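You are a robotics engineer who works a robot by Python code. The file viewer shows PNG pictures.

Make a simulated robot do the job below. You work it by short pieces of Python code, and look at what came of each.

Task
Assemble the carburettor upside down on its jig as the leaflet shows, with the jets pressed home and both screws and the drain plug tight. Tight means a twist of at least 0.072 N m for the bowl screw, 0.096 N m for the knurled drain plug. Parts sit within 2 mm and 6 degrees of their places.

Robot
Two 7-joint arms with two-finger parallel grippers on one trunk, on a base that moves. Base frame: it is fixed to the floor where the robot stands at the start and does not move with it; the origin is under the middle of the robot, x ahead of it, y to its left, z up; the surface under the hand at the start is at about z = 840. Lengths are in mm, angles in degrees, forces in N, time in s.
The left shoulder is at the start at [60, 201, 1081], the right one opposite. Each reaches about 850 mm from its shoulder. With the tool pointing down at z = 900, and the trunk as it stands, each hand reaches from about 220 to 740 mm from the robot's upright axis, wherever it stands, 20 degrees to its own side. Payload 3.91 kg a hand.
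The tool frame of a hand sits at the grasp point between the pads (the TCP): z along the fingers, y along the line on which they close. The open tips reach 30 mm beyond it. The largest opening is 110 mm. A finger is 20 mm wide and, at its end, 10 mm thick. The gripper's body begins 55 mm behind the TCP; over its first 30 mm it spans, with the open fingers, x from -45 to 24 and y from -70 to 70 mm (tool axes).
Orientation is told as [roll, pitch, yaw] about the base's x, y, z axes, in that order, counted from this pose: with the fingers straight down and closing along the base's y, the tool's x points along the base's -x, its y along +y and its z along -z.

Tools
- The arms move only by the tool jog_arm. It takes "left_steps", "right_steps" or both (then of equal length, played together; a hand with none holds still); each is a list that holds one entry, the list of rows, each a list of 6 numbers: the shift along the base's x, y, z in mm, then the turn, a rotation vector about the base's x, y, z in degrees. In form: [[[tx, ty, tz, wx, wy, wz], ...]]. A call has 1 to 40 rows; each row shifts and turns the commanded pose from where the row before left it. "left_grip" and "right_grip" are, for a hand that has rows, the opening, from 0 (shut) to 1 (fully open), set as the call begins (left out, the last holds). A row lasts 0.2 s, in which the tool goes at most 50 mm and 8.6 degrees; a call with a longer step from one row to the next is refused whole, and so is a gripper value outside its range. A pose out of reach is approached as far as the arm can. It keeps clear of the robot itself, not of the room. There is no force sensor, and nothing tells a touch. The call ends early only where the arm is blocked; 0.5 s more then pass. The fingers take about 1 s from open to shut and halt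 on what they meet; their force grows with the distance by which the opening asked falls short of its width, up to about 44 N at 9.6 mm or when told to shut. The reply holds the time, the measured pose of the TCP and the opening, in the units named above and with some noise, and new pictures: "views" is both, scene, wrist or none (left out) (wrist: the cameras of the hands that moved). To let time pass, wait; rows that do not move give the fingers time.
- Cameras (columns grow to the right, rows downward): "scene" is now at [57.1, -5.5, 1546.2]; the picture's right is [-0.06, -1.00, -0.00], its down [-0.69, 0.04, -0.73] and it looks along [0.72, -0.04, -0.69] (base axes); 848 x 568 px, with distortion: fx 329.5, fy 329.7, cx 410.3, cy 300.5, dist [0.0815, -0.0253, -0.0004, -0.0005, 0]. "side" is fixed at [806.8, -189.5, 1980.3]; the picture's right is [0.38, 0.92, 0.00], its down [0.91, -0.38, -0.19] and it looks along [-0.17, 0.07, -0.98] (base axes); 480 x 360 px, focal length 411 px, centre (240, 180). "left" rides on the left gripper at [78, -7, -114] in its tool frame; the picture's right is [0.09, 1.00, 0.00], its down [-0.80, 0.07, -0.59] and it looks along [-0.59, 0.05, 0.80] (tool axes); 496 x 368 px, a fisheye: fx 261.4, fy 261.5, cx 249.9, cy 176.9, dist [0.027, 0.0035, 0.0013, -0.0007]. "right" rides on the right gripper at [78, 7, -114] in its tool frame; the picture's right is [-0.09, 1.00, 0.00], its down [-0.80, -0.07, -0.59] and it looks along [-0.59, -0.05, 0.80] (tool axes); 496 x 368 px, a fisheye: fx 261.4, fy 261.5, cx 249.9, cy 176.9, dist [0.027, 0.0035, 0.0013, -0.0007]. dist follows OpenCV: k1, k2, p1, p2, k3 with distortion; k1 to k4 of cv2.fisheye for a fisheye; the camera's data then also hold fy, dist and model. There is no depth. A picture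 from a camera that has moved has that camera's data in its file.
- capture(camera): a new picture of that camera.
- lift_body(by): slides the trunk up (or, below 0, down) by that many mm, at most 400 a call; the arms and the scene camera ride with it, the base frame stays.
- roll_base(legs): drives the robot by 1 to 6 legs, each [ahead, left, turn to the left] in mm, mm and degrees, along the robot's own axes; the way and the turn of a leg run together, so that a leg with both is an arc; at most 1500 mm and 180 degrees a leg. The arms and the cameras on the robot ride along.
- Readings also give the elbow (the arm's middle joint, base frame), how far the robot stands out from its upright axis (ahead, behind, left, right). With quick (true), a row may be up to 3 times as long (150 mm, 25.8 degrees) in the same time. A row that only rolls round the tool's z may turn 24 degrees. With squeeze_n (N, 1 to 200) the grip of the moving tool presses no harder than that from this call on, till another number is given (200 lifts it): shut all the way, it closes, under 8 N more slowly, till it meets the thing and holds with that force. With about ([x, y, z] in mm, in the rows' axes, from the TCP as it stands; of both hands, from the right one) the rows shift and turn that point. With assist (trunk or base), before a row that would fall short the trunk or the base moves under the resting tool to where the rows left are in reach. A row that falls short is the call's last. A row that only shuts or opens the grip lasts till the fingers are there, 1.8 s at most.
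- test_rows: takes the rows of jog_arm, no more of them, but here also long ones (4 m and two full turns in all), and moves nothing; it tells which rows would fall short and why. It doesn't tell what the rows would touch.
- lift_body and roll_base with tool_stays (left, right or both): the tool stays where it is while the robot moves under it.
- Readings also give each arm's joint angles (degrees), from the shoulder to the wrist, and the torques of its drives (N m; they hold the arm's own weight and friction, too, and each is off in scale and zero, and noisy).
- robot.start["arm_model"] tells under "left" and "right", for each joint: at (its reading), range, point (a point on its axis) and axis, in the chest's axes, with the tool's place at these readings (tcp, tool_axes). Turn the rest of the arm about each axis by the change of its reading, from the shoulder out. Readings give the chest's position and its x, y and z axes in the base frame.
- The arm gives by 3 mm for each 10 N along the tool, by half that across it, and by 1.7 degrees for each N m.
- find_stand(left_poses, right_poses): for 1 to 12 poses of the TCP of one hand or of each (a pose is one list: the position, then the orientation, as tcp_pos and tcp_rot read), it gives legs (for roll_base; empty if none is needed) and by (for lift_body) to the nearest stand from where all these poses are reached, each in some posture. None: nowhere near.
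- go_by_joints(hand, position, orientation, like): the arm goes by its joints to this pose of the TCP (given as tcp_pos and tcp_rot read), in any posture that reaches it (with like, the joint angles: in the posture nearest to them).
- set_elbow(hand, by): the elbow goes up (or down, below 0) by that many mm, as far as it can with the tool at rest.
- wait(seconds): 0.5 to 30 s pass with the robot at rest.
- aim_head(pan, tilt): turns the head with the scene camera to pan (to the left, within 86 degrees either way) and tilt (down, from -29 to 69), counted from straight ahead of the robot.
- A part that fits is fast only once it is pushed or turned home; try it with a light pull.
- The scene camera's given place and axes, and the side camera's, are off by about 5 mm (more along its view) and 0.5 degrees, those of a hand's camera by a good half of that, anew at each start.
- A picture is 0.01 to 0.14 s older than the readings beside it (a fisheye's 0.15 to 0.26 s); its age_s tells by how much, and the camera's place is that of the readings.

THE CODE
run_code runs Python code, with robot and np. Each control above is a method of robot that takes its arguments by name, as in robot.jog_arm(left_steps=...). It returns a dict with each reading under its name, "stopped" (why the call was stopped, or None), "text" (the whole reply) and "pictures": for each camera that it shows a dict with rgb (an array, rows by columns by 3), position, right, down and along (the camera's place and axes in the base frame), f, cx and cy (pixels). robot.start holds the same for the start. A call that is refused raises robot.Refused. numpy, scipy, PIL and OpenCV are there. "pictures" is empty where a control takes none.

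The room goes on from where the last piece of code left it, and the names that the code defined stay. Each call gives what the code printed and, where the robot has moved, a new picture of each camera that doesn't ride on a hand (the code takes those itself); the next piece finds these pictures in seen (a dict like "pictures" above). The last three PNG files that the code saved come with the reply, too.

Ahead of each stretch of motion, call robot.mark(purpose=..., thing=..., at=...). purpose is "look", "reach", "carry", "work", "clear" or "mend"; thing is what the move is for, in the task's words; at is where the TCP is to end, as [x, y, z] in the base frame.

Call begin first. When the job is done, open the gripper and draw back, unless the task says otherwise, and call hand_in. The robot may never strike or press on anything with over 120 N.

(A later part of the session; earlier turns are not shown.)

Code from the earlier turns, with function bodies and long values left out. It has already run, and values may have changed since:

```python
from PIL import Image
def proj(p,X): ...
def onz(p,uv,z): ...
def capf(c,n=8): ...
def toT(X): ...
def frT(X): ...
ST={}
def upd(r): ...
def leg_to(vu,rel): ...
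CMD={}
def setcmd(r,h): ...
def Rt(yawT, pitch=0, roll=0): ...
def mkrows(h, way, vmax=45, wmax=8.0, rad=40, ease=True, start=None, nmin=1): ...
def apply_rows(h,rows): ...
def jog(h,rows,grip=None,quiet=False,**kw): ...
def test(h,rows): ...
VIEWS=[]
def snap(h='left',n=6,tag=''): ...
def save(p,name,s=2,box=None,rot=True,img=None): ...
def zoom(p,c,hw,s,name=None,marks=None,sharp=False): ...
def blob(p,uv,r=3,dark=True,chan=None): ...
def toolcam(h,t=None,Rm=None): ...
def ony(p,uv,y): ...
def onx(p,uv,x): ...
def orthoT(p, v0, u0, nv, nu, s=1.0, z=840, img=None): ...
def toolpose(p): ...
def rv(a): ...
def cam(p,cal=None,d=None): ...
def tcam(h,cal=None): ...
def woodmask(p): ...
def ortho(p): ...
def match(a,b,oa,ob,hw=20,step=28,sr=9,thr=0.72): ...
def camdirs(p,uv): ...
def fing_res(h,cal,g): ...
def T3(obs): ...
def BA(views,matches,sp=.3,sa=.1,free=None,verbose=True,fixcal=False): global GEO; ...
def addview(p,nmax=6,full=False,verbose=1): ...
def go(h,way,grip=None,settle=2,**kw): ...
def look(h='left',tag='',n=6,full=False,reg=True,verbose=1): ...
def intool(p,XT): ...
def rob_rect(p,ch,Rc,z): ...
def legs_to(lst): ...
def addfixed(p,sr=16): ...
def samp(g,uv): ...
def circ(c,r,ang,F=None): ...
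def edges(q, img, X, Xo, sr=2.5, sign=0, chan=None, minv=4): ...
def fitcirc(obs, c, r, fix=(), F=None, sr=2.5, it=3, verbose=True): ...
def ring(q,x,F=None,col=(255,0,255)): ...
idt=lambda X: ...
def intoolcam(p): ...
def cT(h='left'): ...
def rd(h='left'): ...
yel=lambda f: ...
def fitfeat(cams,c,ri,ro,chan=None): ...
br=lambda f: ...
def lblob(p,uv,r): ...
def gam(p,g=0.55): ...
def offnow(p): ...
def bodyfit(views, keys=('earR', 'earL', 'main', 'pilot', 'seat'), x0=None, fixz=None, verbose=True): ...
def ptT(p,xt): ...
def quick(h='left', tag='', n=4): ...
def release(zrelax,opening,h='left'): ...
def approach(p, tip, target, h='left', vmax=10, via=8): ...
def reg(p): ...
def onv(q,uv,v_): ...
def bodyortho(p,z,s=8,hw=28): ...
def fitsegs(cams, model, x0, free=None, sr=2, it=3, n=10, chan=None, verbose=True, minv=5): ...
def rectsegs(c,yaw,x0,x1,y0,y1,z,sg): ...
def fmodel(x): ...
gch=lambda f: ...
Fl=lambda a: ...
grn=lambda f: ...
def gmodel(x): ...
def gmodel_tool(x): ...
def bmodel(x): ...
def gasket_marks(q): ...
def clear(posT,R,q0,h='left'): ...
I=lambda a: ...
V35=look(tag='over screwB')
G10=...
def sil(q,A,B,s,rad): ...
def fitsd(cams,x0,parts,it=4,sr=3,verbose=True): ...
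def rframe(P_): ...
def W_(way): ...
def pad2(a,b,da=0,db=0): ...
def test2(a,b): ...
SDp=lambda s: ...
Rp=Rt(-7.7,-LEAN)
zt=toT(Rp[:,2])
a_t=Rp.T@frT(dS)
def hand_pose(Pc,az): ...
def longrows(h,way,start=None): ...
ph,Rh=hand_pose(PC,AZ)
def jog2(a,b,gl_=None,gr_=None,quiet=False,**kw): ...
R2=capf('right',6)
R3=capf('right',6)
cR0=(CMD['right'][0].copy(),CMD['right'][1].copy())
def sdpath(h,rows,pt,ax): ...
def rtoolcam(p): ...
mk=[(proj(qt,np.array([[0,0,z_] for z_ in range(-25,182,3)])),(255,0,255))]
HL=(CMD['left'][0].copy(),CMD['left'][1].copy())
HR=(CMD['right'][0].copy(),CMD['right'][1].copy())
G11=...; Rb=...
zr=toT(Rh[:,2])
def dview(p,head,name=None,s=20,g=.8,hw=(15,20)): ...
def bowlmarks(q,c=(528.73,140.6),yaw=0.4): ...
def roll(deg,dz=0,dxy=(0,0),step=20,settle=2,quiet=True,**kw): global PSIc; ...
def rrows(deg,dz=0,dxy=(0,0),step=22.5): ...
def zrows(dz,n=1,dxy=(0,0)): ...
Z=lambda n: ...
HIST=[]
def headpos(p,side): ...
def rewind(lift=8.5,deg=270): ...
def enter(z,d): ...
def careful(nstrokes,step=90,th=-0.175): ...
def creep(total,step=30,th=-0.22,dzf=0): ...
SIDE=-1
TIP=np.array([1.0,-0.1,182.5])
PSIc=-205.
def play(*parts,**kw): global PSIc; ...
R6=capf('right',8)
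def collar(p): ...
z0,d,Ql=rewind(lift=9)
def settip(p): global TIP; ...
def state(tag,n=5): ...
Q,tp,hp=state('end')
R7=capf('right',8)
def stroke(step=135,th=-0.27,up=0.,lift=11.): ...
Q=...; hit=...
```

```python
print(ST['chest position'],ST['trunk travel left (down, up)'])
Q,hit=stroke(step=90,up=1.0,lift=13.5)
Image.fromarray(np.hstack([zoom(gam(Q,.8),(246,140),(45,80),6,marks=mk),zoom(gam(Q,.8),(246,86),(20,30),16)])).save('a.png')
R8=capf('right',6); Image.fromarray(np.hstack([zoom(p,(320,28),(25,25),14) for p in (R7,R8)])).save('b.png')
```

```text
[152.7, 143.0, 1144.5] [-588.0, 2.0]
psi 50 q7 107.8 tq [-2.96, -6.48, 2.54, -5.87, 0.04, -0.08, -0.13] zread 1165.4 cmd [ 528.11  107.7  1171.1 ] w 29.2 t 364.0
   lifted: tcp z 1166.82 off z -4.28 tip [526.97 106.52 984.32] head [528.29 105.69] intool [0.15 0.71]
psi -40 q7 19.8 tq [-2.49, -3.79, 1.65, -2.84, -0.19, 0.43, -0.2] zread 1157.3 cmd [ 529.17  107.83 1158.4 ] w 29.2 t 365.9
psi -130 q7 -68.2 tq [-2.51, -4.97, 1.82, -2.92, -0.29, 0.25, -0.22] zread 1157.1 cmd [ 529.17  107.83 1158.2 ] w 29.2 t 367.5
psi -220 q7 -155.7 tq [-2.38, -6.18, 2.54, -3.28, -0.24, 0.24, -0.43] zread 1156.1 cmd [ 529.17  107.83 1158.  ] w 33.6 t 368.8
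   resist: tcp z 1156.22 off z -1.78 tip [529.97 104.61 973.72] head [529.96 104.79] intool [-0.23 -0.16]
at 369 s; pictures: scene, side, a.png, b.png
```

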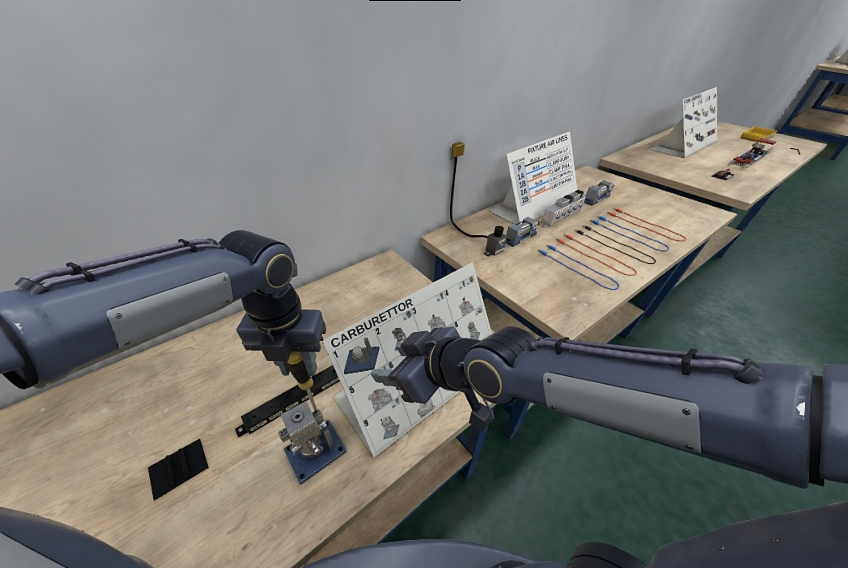

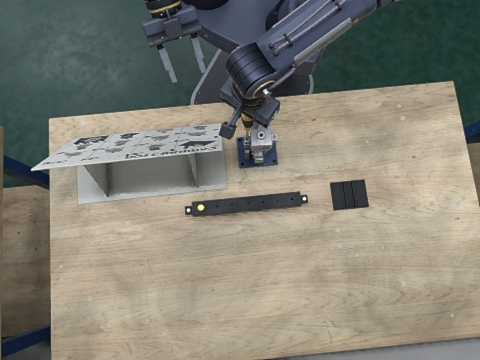

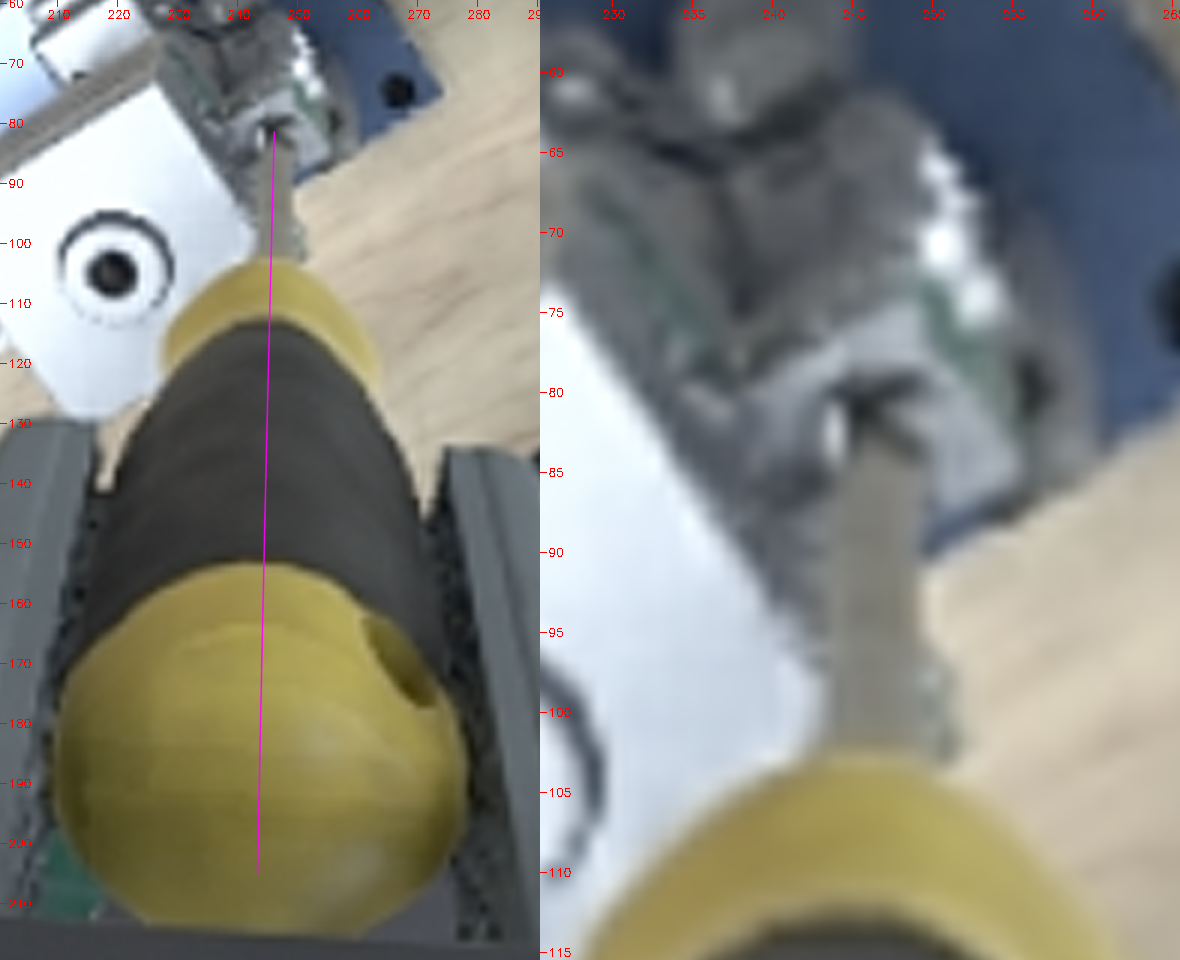

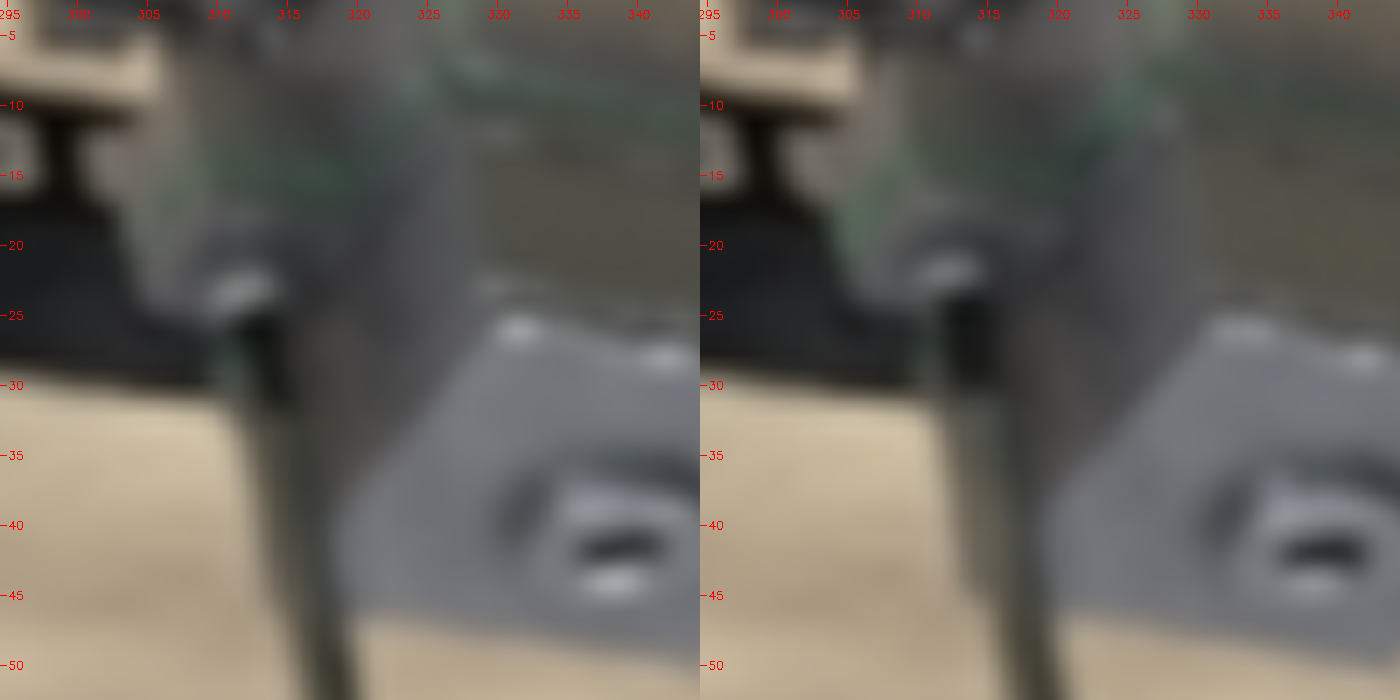

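```python
r=play(rrows(-3.0,dz=1.0),Z(2))
if r['left_joint torques'][6]<-0.2: r=play(rrows(-2.0),Z(2))
robot.mark(purpose='carry',thing='screwdriver',at=HL[0].tolist())
r=play(zrows(4,1),zrows(10,2),zrows(8,1),Z(3))
Q,tp,hp=state('lifted',n=6); q=cam(Q); VL=Q
xb=fitsegs([q],bmodel,[hp[0]-.2,hp[1]+34.55,995.3,0,25.2,25.2],free=[0,1,3],sr=2.5)
Image.fromarray(np.hstack([zoom(Q,(228,92),(45,45),8),zoom(Q,(228,92),(45,45),8,marks=bowlmarks(q,xb[:2],xb[3]))])).save('a.png')
zoom(gam(Q,.8),(246,140),(45,80),6,'b.png',marks=mk)
```

```text
psi -217 q7 -153.3 tq [-3.08, -7.0, 2.31, -4.04, 0.05, -0.03, -0.02] zread 1156.0 cmd [ 529.17  107.83 1159.  ] w 33.4 t 369.5
psi -217 q7 -154.1 tq [-3.43, -7.79, 3.11, -5.94, 0.03, -0.05, -0.09] zread 1175.6 cmd [ 529.17  107.83 1181.  ] w 33.4 t 371.0
   lifted: tcp z 1177.28 off z -3.72 tip [528.88 106.21 994.78] head [528.62 105.77] intool [ 0.14 -0.15]
fit [527.8  140.87 995.3   -1.72  25.2   25.2 ] n 33 medres 0.27
at 371 s; pictures: scene, side, a.png, b.png
```

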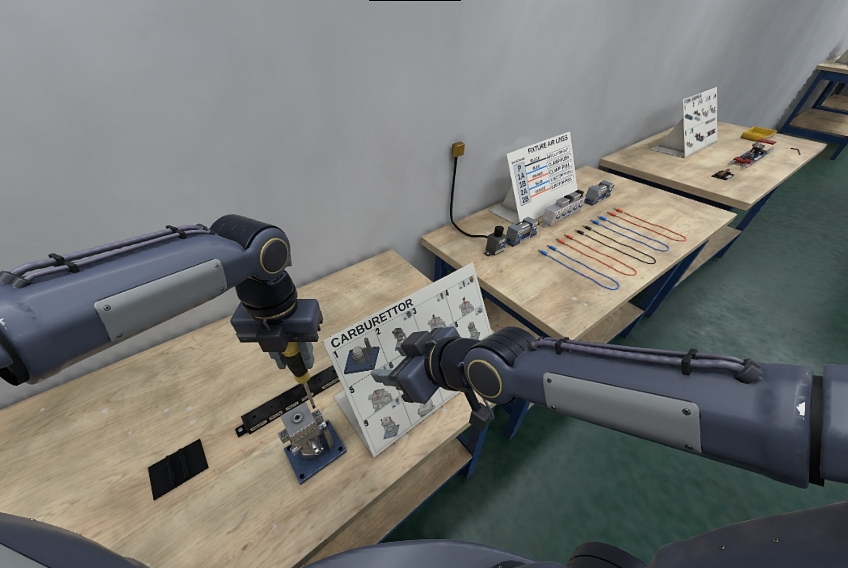

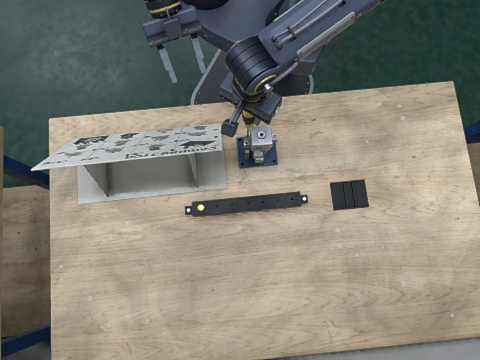

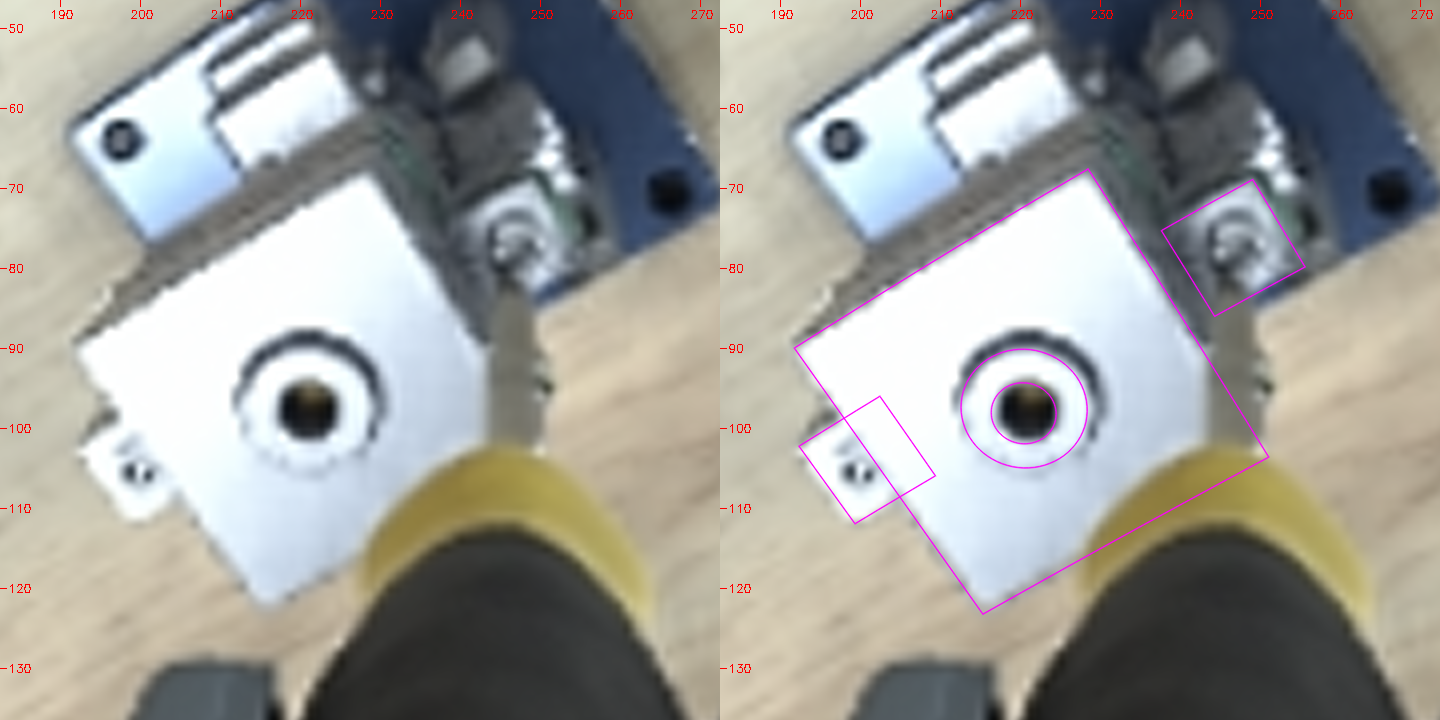

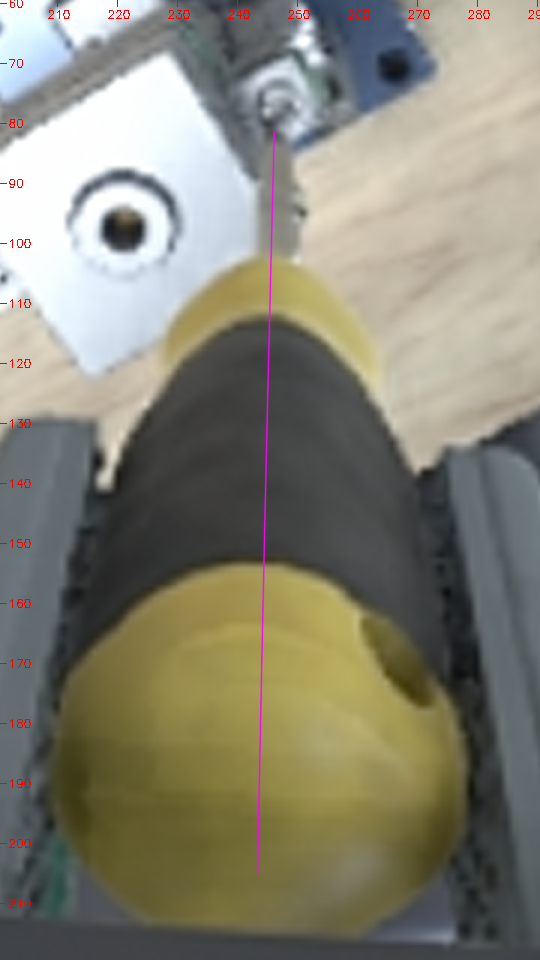

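```python
qt=intoolcam(VL)
for z_ in(-13,-15,-17): 
    X=onz(qt,(266.5,169.3),z_); print(X,np.hypot(*X[:2]),np.degrees(np.arctan2(X[0],X[1])))
ALPHA=40.
print(toT(HL[0]),toT(HR[0]),cT(),cT('right'))
c=cT(); tg=toT(HL[0])+[0,-.5,2.5]
rl=mkrows('left',W_([([c[0],c[1],1202],None),([535,180,1202],None),(tg,Rt(PSIc+8*8))]),rad=12,vmax=38,wmax=8.4)
rem=(120-ALPHA)-(PSIc+64)
rl=np.vstack([rl,rrows(-rem,step=22)])
rr=mkrows('right',W_([([465,150,1160],None),(toT(HR[0])-zr*45,Rh)]),rad=25,vmax=38)
a_,b_=pad2(rl,rr,0,len(rl)-len(rr)); print(len(rl),len(rr)); t_=test2(a_,b_)
PL=toT(CMD['left'][0]+np.cumsum(a_[:,:3],0))
print(np.c_[PL,np.cumsum(a_[:,5]),sdpath('right',b_,np.array([0,0,33]),a_t*0)[:,[3,4,5]]].round(0))
```

```text
[ 12.4    9.65 -13.  ] 15.709057332772039 52.11863176140457
[ 13.76   9.36 -15.  ] 16.636837267481148 55.78020306830773
[ 15.11   9.07 -17.  ] 17.625259417927236 59.04323436306632
[ 568.78  292.14 1191.3 ] [ 550.11  278.52 1123.78] [ 529.17  107.83 1181.  ] [ 410.  -20. 1175.]
21 10
21 every row is in reach
[[ 529.  108. 1195.    4.  434.  -13. 1154.]
 [ 531.  130. 1202.   12.  434.  -13. 1154.]
 [ 533.  154. 1202.   20.  434.  -13. 1154.]
 [ 535.  179. 1202.   27.  434.  -13. 1154.]
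 [ 542.  203. 1200.   35.  434.  -13. 1154.]
 [ 549.  227. 1199.   43.  434.  -13. 1154.]
 [ 556.  250. 1197.   51.  434.  -13. 1154.]
 [ 563.  274. 1195.   58.  434.  -13. 1154.]
 [ 567.  287. 1194.   62.  434.  -13. 1154.]
 [ 569.  292. 1194.   64.  434.  -13. 1154.]
 [ 569.  292. 1194.   85.  434.  -13. 1154.]
 [ 569.  292. 1194.  106.  441.    6. 1153.]
 [ 569.  292. 1194.  128.  454.   42. 1153.]
 [ 569.  292. 1194.  149.  466.   78. 1152.]
 [ 569.  292. 1194.  170.  478.  114. 1152.]
 [ 569.  292. 1194.  191.  490.  149. 1152.]
 [ 569.  292. 1194.  212.  503.  183. 1147.]
 [ 569.  292. 1194.  233.  516.  216. 1138.]
 [ 569.  292. 1194.  255.  530.  248. 1130.]
 [ 569.  292. 1194.  276.  537.  266. 1125.]
 [ 569.  292. 1194.  297.  540.  273. 1123.]]
at 371 s; pictures: scene, side
```

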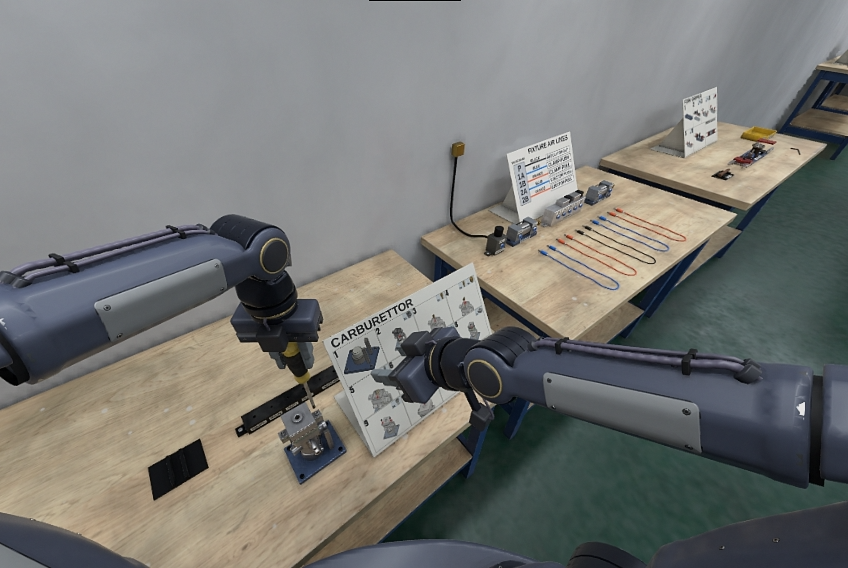

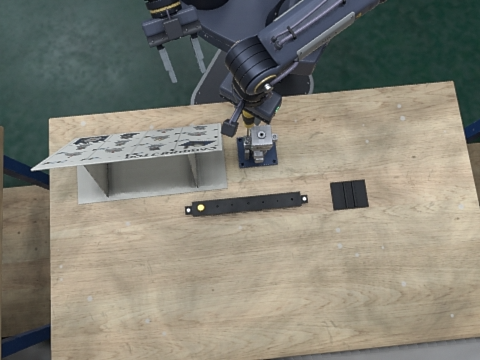

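```python
ALPHA=46.
rl=mkrows('left',W_([([c[0],c[1],1202],None),([535,180,1202],None),(tg,Rt(PSIc+8*8))]),rad=12,vmax=38,wmax=8.4)
rl=np.vstack([rl,rrows(-((120-ALPHA)-(PSIc+64)),step=22)])
a_,b_=pad2(rl,rr,0,len(rl)-len(rr))
robot.mark(purpose='carry',thing='screwdriver',at=frT(tg).tolist())
r=jog2(np.vstack([a_,Z(3)]),np.vstack([b_,Z(3)])); PSIc=120-ALPHA
Qh=quick(n=4); R9=capf('right',6)
Image.fromarray(np.hstack([zoom(p,(248,110),(70,110),4) for p in (Rb,R9)])).save('b.png')
zoom(gam(Qh,.8),(266,130),(75,90),5,'a.png',marks=mk)
print(ptT(Qh,[0,0,65.3]),ptT(G11,[0,0,67.3]))
```

```text
left t 376.5 T [ 568.17  291.64 1188.3 ] meas-cmd [-0.62 -0.   -5.5 ] [0.03 0.1  0.1 ] w 33.4 q [30.2, -6.2, 18.2, 105.4, -18.2, 76.9, 98.9] elb [ 290.  420. 1467.]
right t 376.5 T [ 510.72  257.65 1120.8 ] meas-cmd [-0.47  1.6  -0.58] [ 0.16  0.04 -0.1 ] w 54.3 q [-65.8, 58.7, -4.3, 117.4, 0.4, -71.2, -5.3] elb [ 243.   73. 1398.]
  tool T [ 568.19  290.81 1188.92] off [-0.6  -0.83 -4.88] rot off [-0.04  0.03  0.01] n 340 torq [-2.25, -6.81, 2.65, -6.05, 0.05, -0.02, -0.06]
[ 568.15  290.76 1123.62] [ 568.78  290.19 1125.38]
at 377 s; pictures: scene, side, b.png, a.png
```

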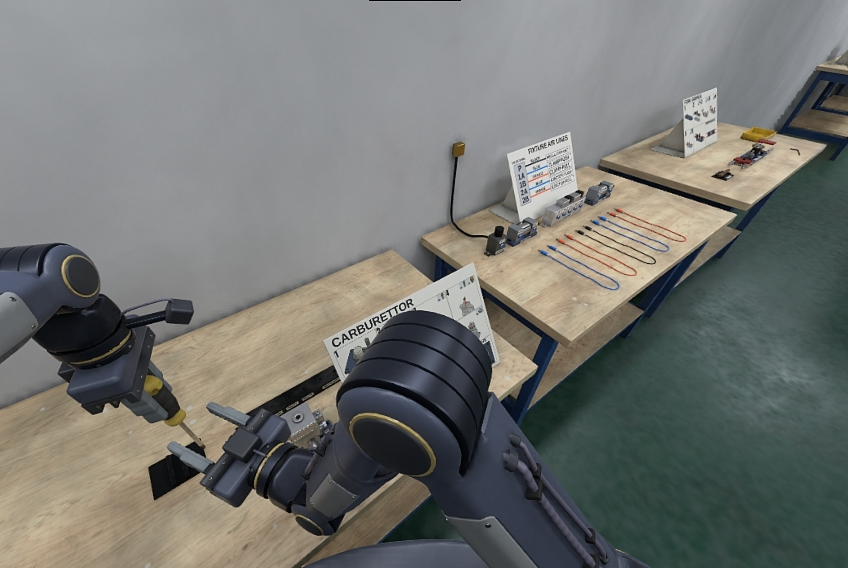

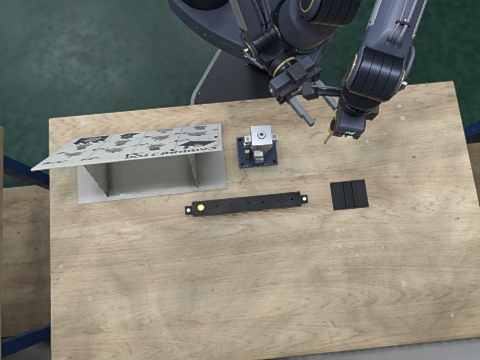

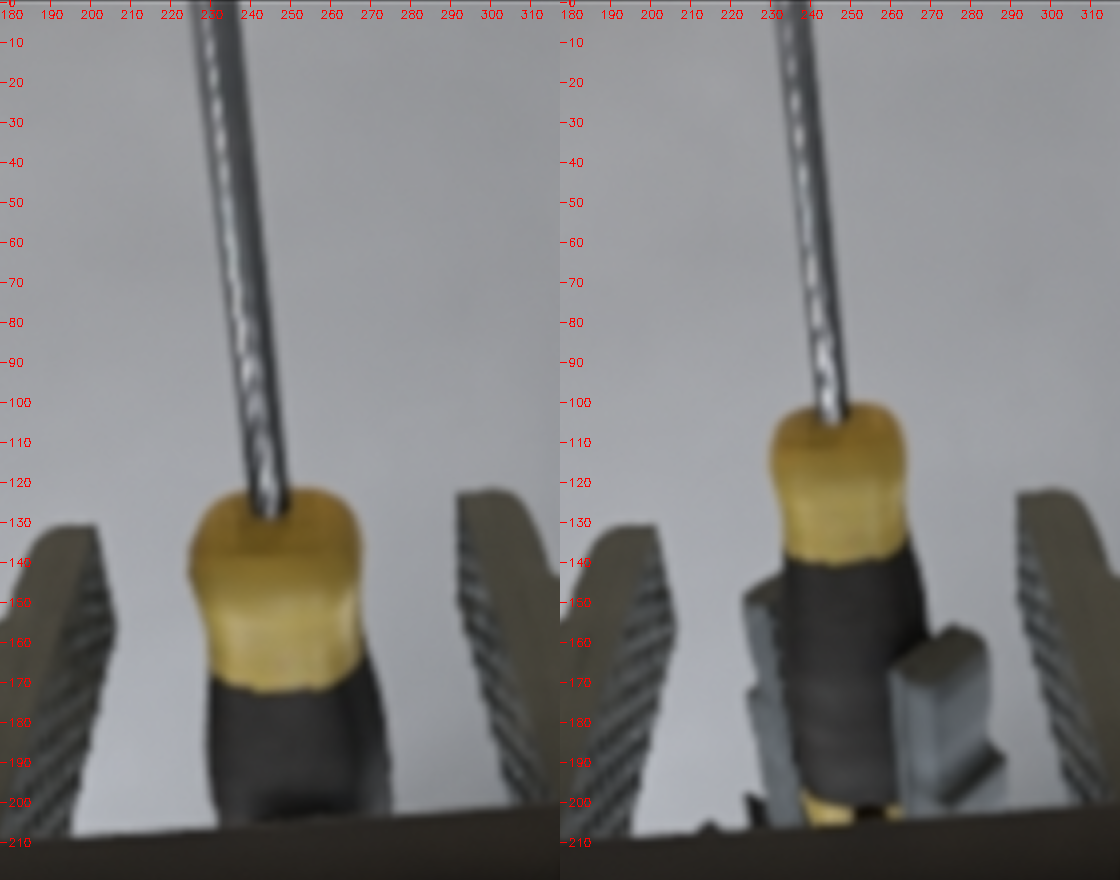

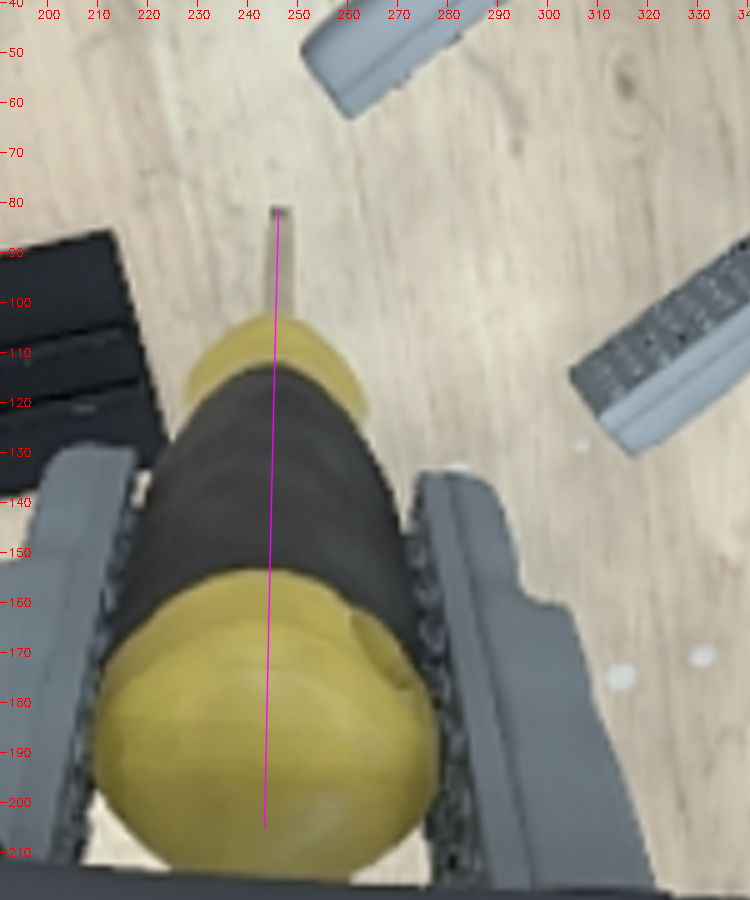

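```python
robot.mark(purpose='reach',thing='screwdriver',at=HR[0].tolist())
r=go('right',[(toT(HR[0])+[-0.4,0,0.3],Rh)],vmax=22,settle=2)
R10=capf('right',6)
Image.fromarray(np.hstack([zoom(p,(248,110),(70,110),4) for p in (Rb,R10)])).save('b.png')
```

```text
right t 378.2 T [ 548.64  278.94 1123.1 ] meas-cmd [-1.07  0.42 -0.98] [ 0.15  0.03 -0.1 ] w 54.3 q [-66.1, 61.7, -5.0, 108.2, 0.4, -65.1, -4.7] elb [ 253.   83. 1389.]
at 378 s; pictures: scene, side, b.png
```

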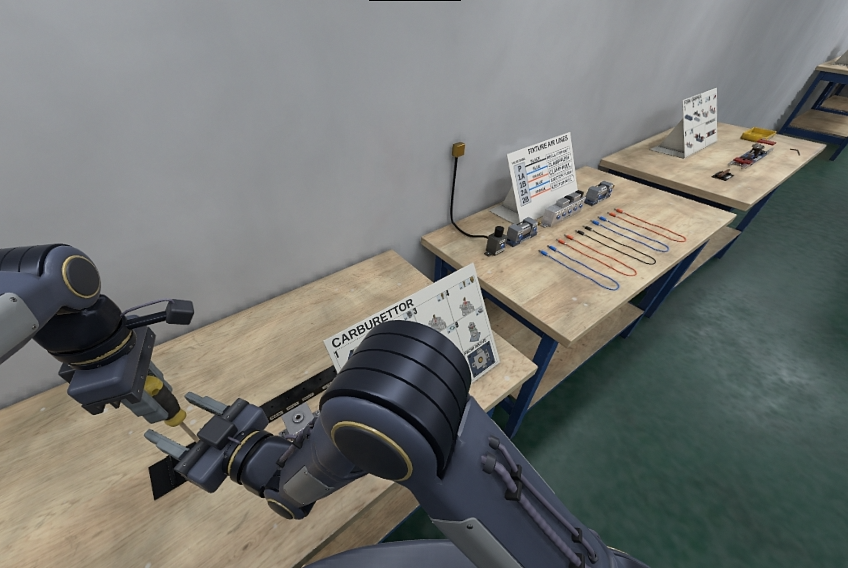

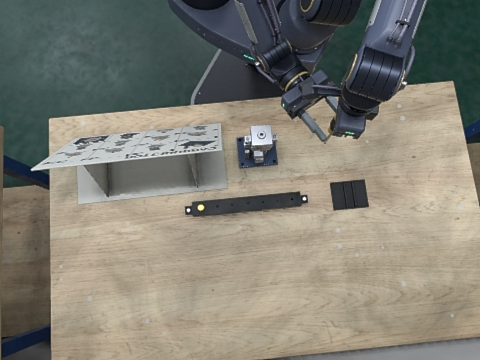

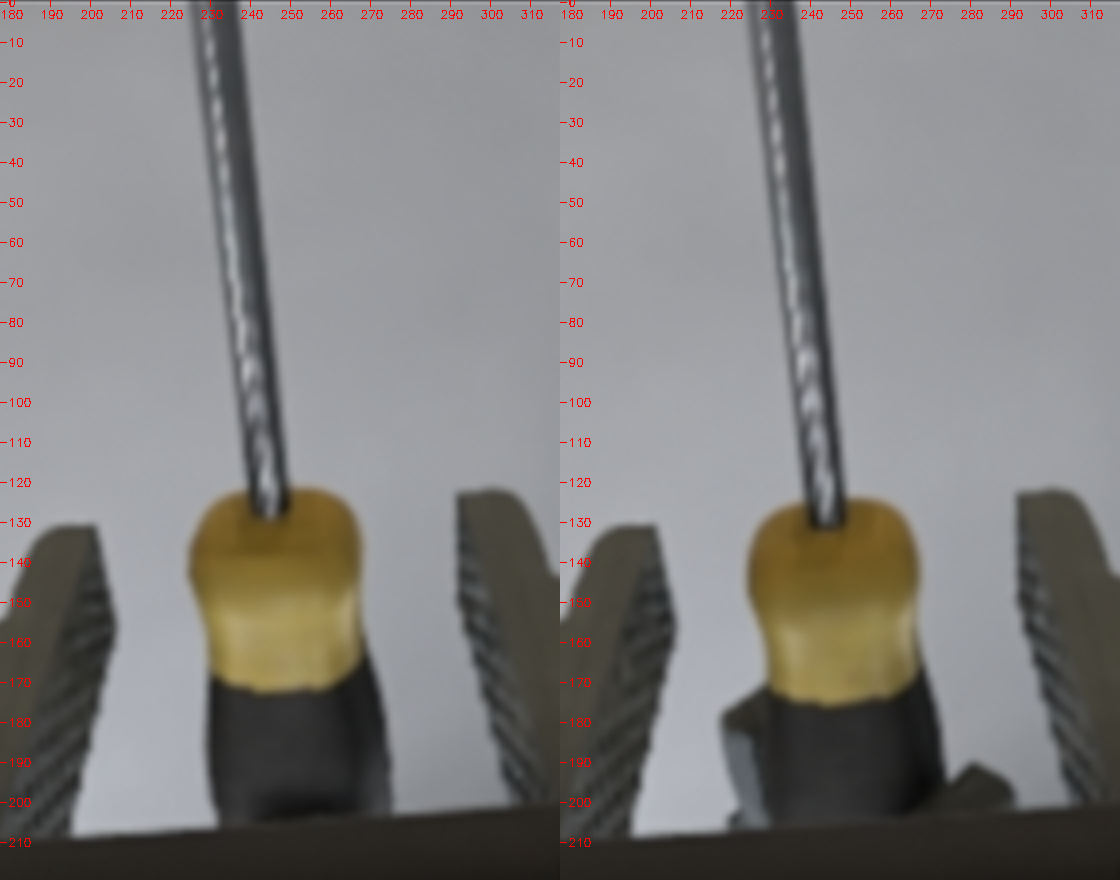

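```python
r=jog('right',np.zeros((1,6)),grip=0)
assert 23<r['right_gripper_width']<30
robot.mark(purpose='clear',thing='screwdriver',at=frT([570,290,1290]).tolist())
r=jog('left',np.zeros((1,6)),grip=50)
R11=capf('right',4)
c=cT(); p0=toT(cR0[0])
rl=mkrows('left',W_([([c[0],c[1],1268],Rt(PSIc-8)),([575,290,1292],Rt(-90))]),rad=10,vmax=35,wmax=8.4)
rr=mkrows('right',W_([([552,275,1010],Rt(5,-30)),(p0+[0,0,45],Rp),(p0+[0,0,7],Rp)]),rad=30,vmax=35)
a_,b_=pad2(rl,rr,0,max(4,len(rl)-len(rr))); t_=test2(a_,b_)
if 'every row' in t_:
    robot.mark(purpose='carry',thing='screwdriver',at=cR0[0].tolist())
    r=jog2(np.vstack([a_,Z(2)]),np.vstack([b_,Z(2)])); PSIc=-90.
    R12=capf('right',4)
    Image.fromarray(np.hstack([zoom(p,(248,110),(60,110),4) for p in (R3,R11,R12)])).save('b.png')
```

```text
right t 379.4 T [ 549.62  279.13 1125.1 ] meas-cmd [-0.09  0.62  1.02] [-0.16 -0.14 -0.11] w 25.1 q [-66.2, 61.7, -5.1, 108.4, 0.5, -65.2, -4.9] elb [ 253.   84. 1387.]
left t 380.2 T [ 568.7   291.28 1188.6 ] meas-cmd [-0.09 -0.36 -5.2 ] [0.05 0.19 0.1 ] w 50.5 q [30.1, -6.1, 18.3, 105.4, -18.2, 76.9, 99.1] elb [ 293.  420. 1465.]
23 every row is in reach
left t 387.3 T [ 575.56  289.73 1286.8 ] meas-cmd [ 0.56 -0.27 -5.2 ] [-0.2  0.4  0.3] w 50.5 q [-33.9, -6.8, -32.6, 87.9, -23.6, 97.8, -58.1] elb [ 314.  451. 1450.]
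right t 387.3 T [544.44 250.76 880.5 ] meas-cmd [-3.02  0.28 -0.09] [ 0.09 -0.11  0.21] w 25.1 q [-76.4, 87.7, -30.4, 63.5, 26.7, 48.3, 23.1] elb [ 277.  194. 1269.]
at 387 s; pictures: scene, side, b.png
```

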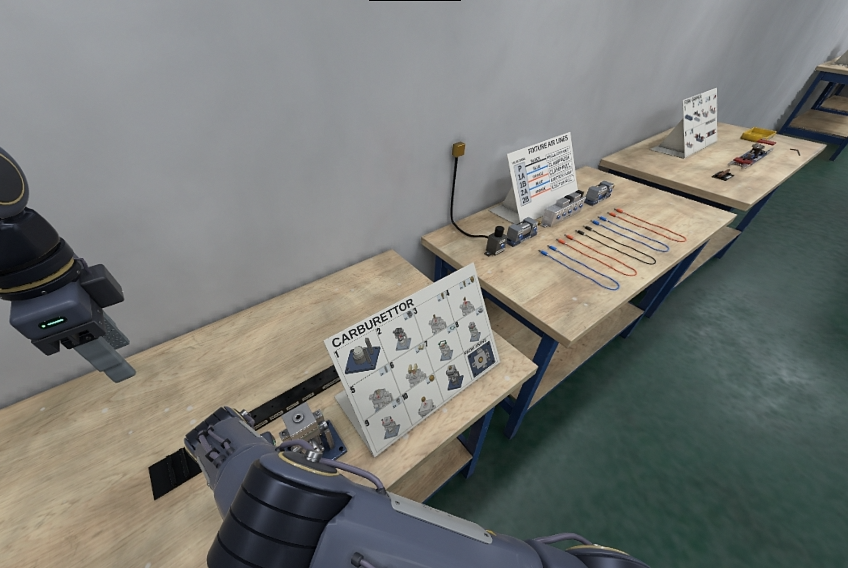

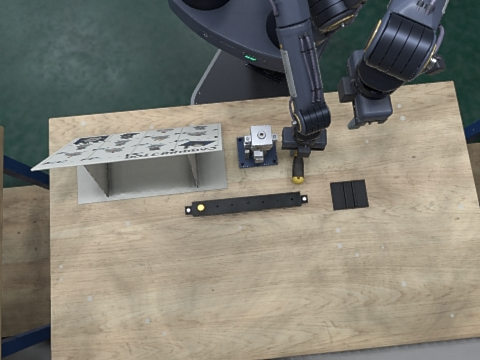

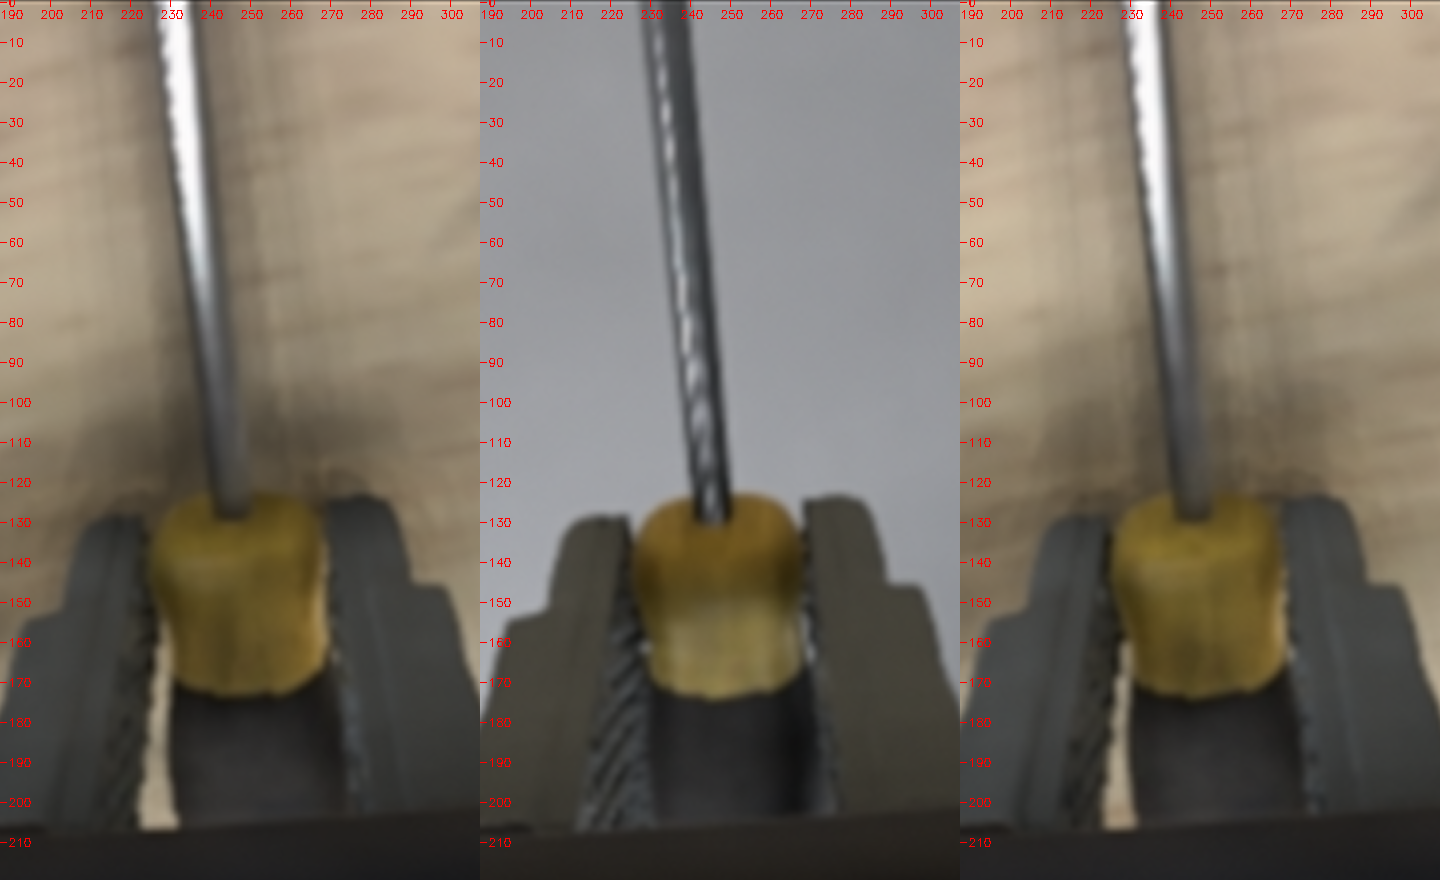

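```python
c=cT('right')
r=go('right',[(c+[1,0,-6.3],None)],vmax=3.5,ease=False,settle=1)
robot.mark(purpose='clear',thing='screwdriver',at=frT([313,-210,1227]).tolist())
r=jog('right',np.zeros((1,6)),grip=50)
R13=capf('right',4)
Image.fromarray(np.hstack([zoom(p,(248,110),(60,110),4) for p in (R2,R13)])).save('b.png')
ims=[]
for p in (V35,G10,VIEWS[54],VIEWS[52]):
    q=cam(p); c_=proj(q,frT([679,-34.3,870]))[0]
    mk_=[ring(q,[679,-34.3,875,9]),ring(q,[679,-34.3,865,9],col=(0,255,0))]
    ims.append(np.vstack([zoom(gam(p,.7),c_,(19,19),10),zoom(gam(p,.7),c_,(19,19),10,marks=mk_)]))
Image.fromarray(np.hstack(ims)).save('a.png')
```

```text
right t 388.1 T [547.12 251.89 875.9 ] meas-cmd [-1.34  1.42  1.61] [ 0.07 -0.21  0.11] w 25.1 q [-76.1, 88.6, -30.3, 62.8, 26.7, 48.1, 23.3] elb [ 278.  195. 1262.]
right t 389.1 T [545.39 252.09 874.9 ] meas-cmd [-3.07  1.61  0.61] [ 0.16 -0.32  0.22] w 50.2 q [-76.2, 88.7, -30.2, 62.9, 26.7, 47.9, 23.3] elb [ 280.  192. 1264.]
at 389 s; pictures: scene, side, b.png, a.png
```

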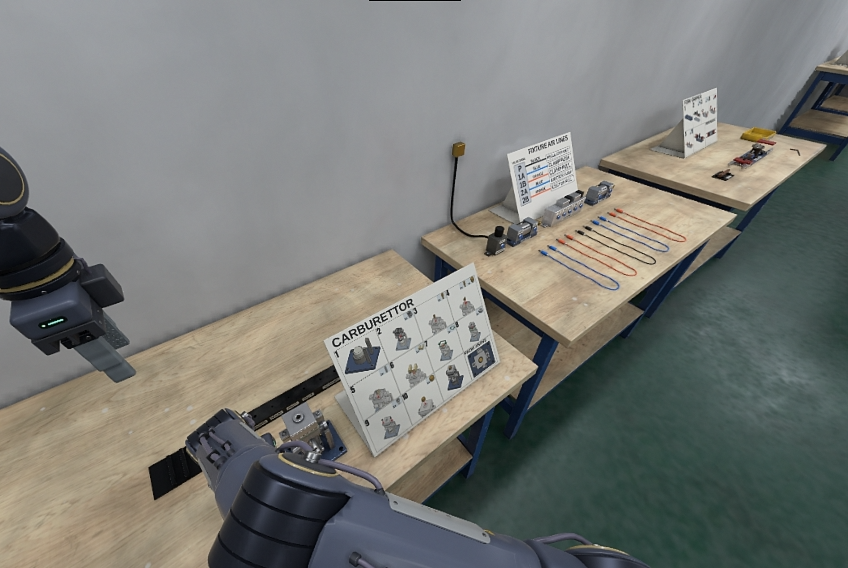

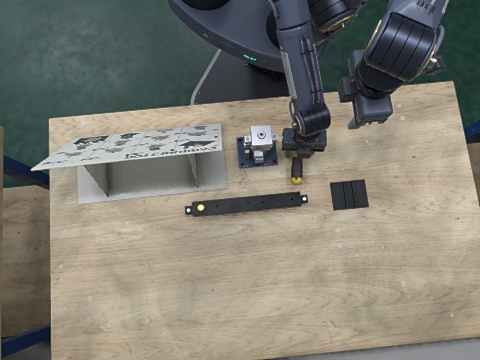

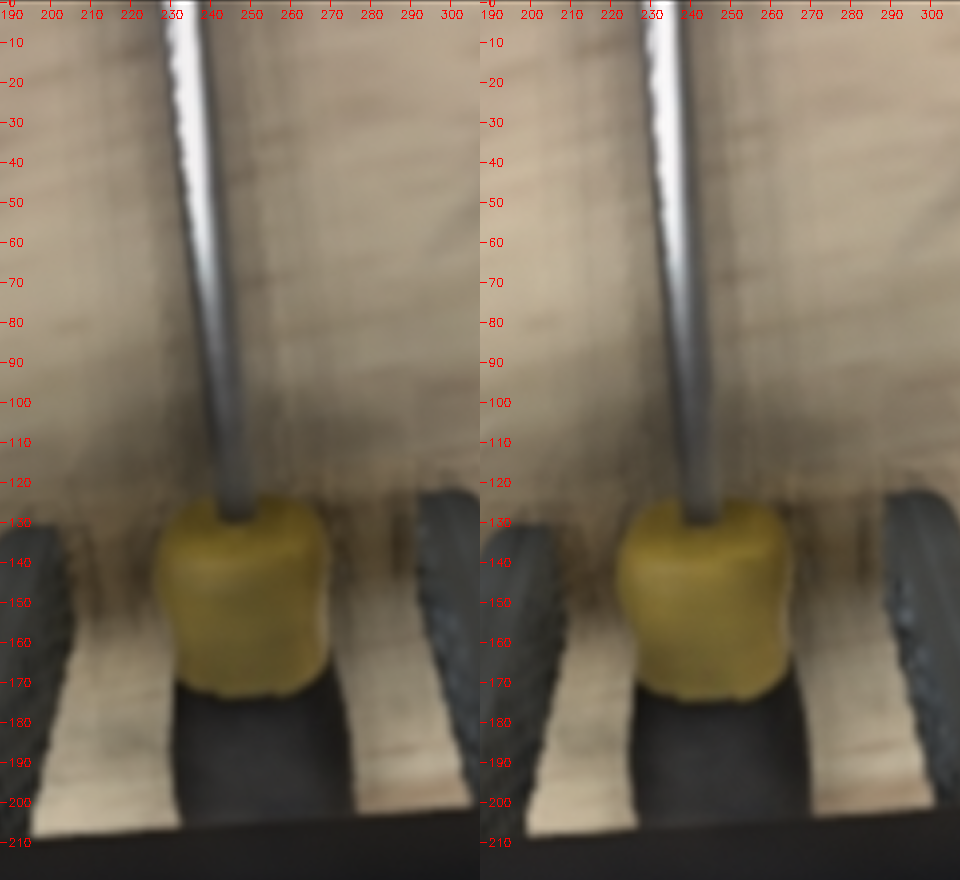

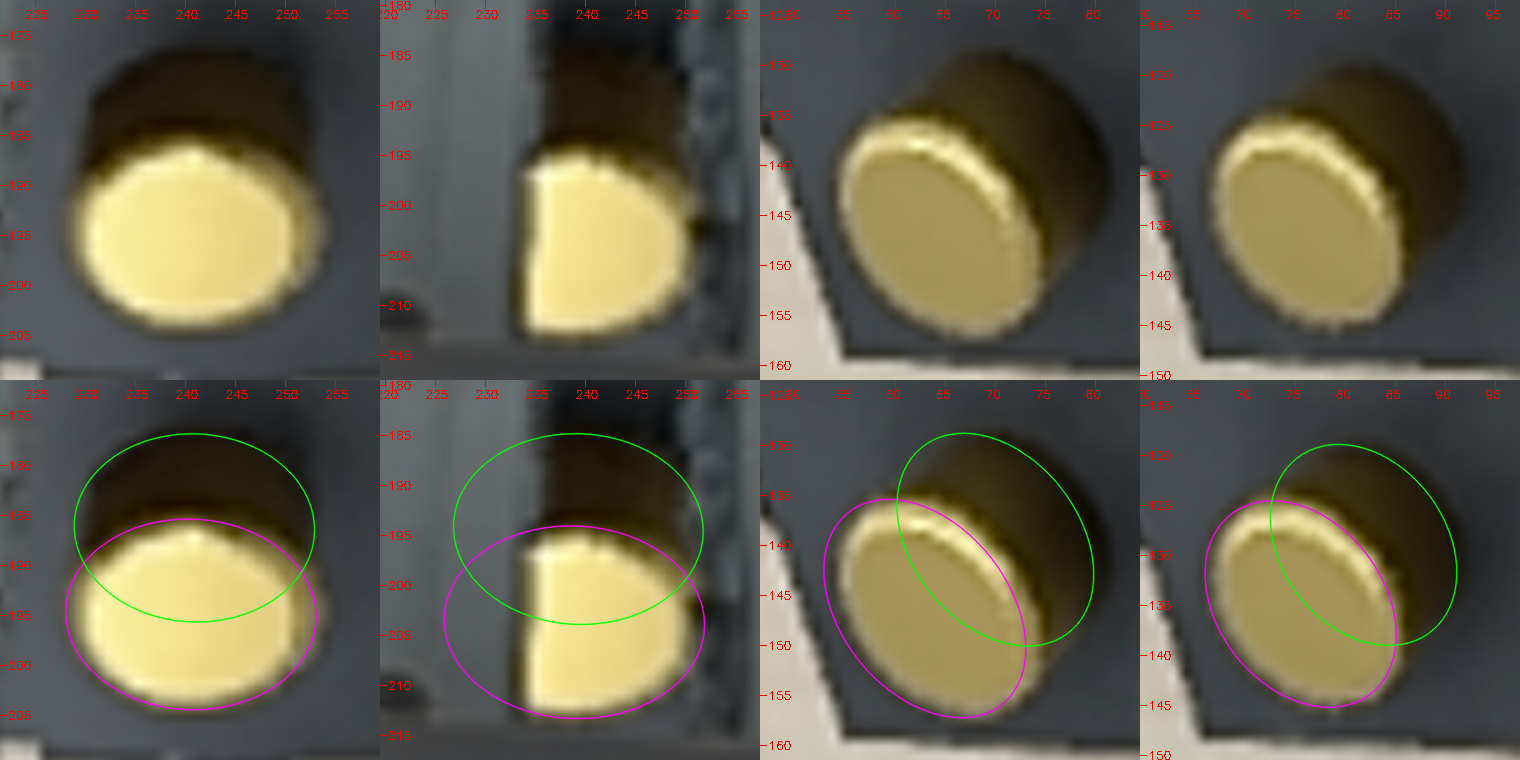

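```python
c=cT('right')
HOME=(np.array([313,-200,1225.]),Rt(-30))
rr=mkrows('right',W_([(c-zt*150,Rp),([470,245,1075],Rp),([370,30,1190],Rt(-20)),HOME]),vmax=42,rad=50)
rl=mkrows('left',W_([([640,230,1120],None),([679,135,975],Rt(-90))]),vmax=42,rad=60)
a_,b_=pad2(rl,rr,len(rr)-len(rl),0); t_=test2(a_,b_)
PL=toT(CMD['left'][0]+np.cumsum(a_[:,:3],0)); PR=toT(CMD['right'][0]+np.cumsum(b_[:,:3],0))
print(np.c_[PL,PR].round(0))
if 'every row' in t_:
    robot.mark(purpose='reach',thing='drain plug',at=frT([679,-34,899]).tolist())
    r=jog2(a_,b_,gl_=34)
    ch=np.array(ST['chest position']); Rc=np.array(ST['chest axes']).T
    qq=np.array(r['left_joint angles'])
    for P_ in [(679,50,940),(679,-34,925),(679,-34,899)]:
        o=clear(P_,Rt(-90),qq); qq=o[0]; print(P_,o)
```

```text
19 every row is in reach
[[ 575.  290. 1292.  546.  251.  897.]
 [ 575.  290. 1292.  542.  251.  939.]
 [ 575.  290. 1292.  537.  252.  981.]
 [ 575.  290. 1292.  526.  251. 1020.]
 [ 575.  290. 1292.  499.  248. 1052.]
 [ 575.  290. 1292.  469.  234. 1077.]
 [ 575.  290. 1292.  450.  203. 1098.]
 [ 575.  290. 1292.  434.  169. 1116.]
 [ 582.  283. 1273.  419.  134. 1134.]
 [ 596.  271. 1237.  403.  100. 1152.]
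 [ 609.  258. 1202.  387.   66. 1171.]
 [ 622.  246. 1166.  372.   30. 1186.]
 [ 635.  232. 1131.  360.   -9. 1196.]
 [ 646.  214. 1097.  350.  -49. 1202.]
 [ 655.  194. 1064.  340.  -89. 1208.]
 [ 664.  172. 1032.  330. -130. 1214.]
 [ 672.  151.  999.  320. -170. 1220.]
 [ 677.  139.  982.  315. -192. 1224.]
 [ 679.  135.  975.  313. -200. 1225.]]
left t 394.3 T [681.   134.36 971.4 ] meas-cmd [ 2.   -0.64 -3.6 ] [-0.2  0.3  0.4] w 35.4 q [-12.5, 43.1, -29.6, 91.2, 0.2, 46.4, -65.9] elb [ 475.  226. 1392.]
right t 394.3 T [ 311.98 -199.28 1225.  ] meas-cmd [-1.02  0.72 -0.  ] [0.15 0.26 0.2 ] w 50.2 q [-72.5, 10.5, -64.1, 96.8, -10.5, 81.9, 7.0] elb [  26.  -76. 1474.]
(679, 50, 940) (array([-16.48,  54.29, -27.38,  81.14,   2.52,  47.74, -58.77]), np.float64(0.002881206494610609), [299.4352112379714, 96.20553334929018, 91.47521688389591], array([ 482.,  170., 1355.]), array([ 679.,   50., 1145.]))
(679, -34, 925) (array([-19.53,  64.79, -25.91,  66.29,   4.19,  54.07, -52.  ]), np.float64(0.004866806768973458), [248.31641224399212, 79.3496693041318, 89.91212079764672], array([ 480.,  122., 1313.]), array([ 679.,  -34., 1130.]))
(679, -34, 899) (array([-18.37,  67.51, -25.48,  65.89,   4.51,  51.56, -52.18]), np.float64(0.0003487566250865329), [231.1536664158595, 63.18803702365718, 89.94231015525645], array([ 486.,  116., 1298.]), array([ 679.,  -34., 1104.]))
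at 394 s; pictures: scene, side
```

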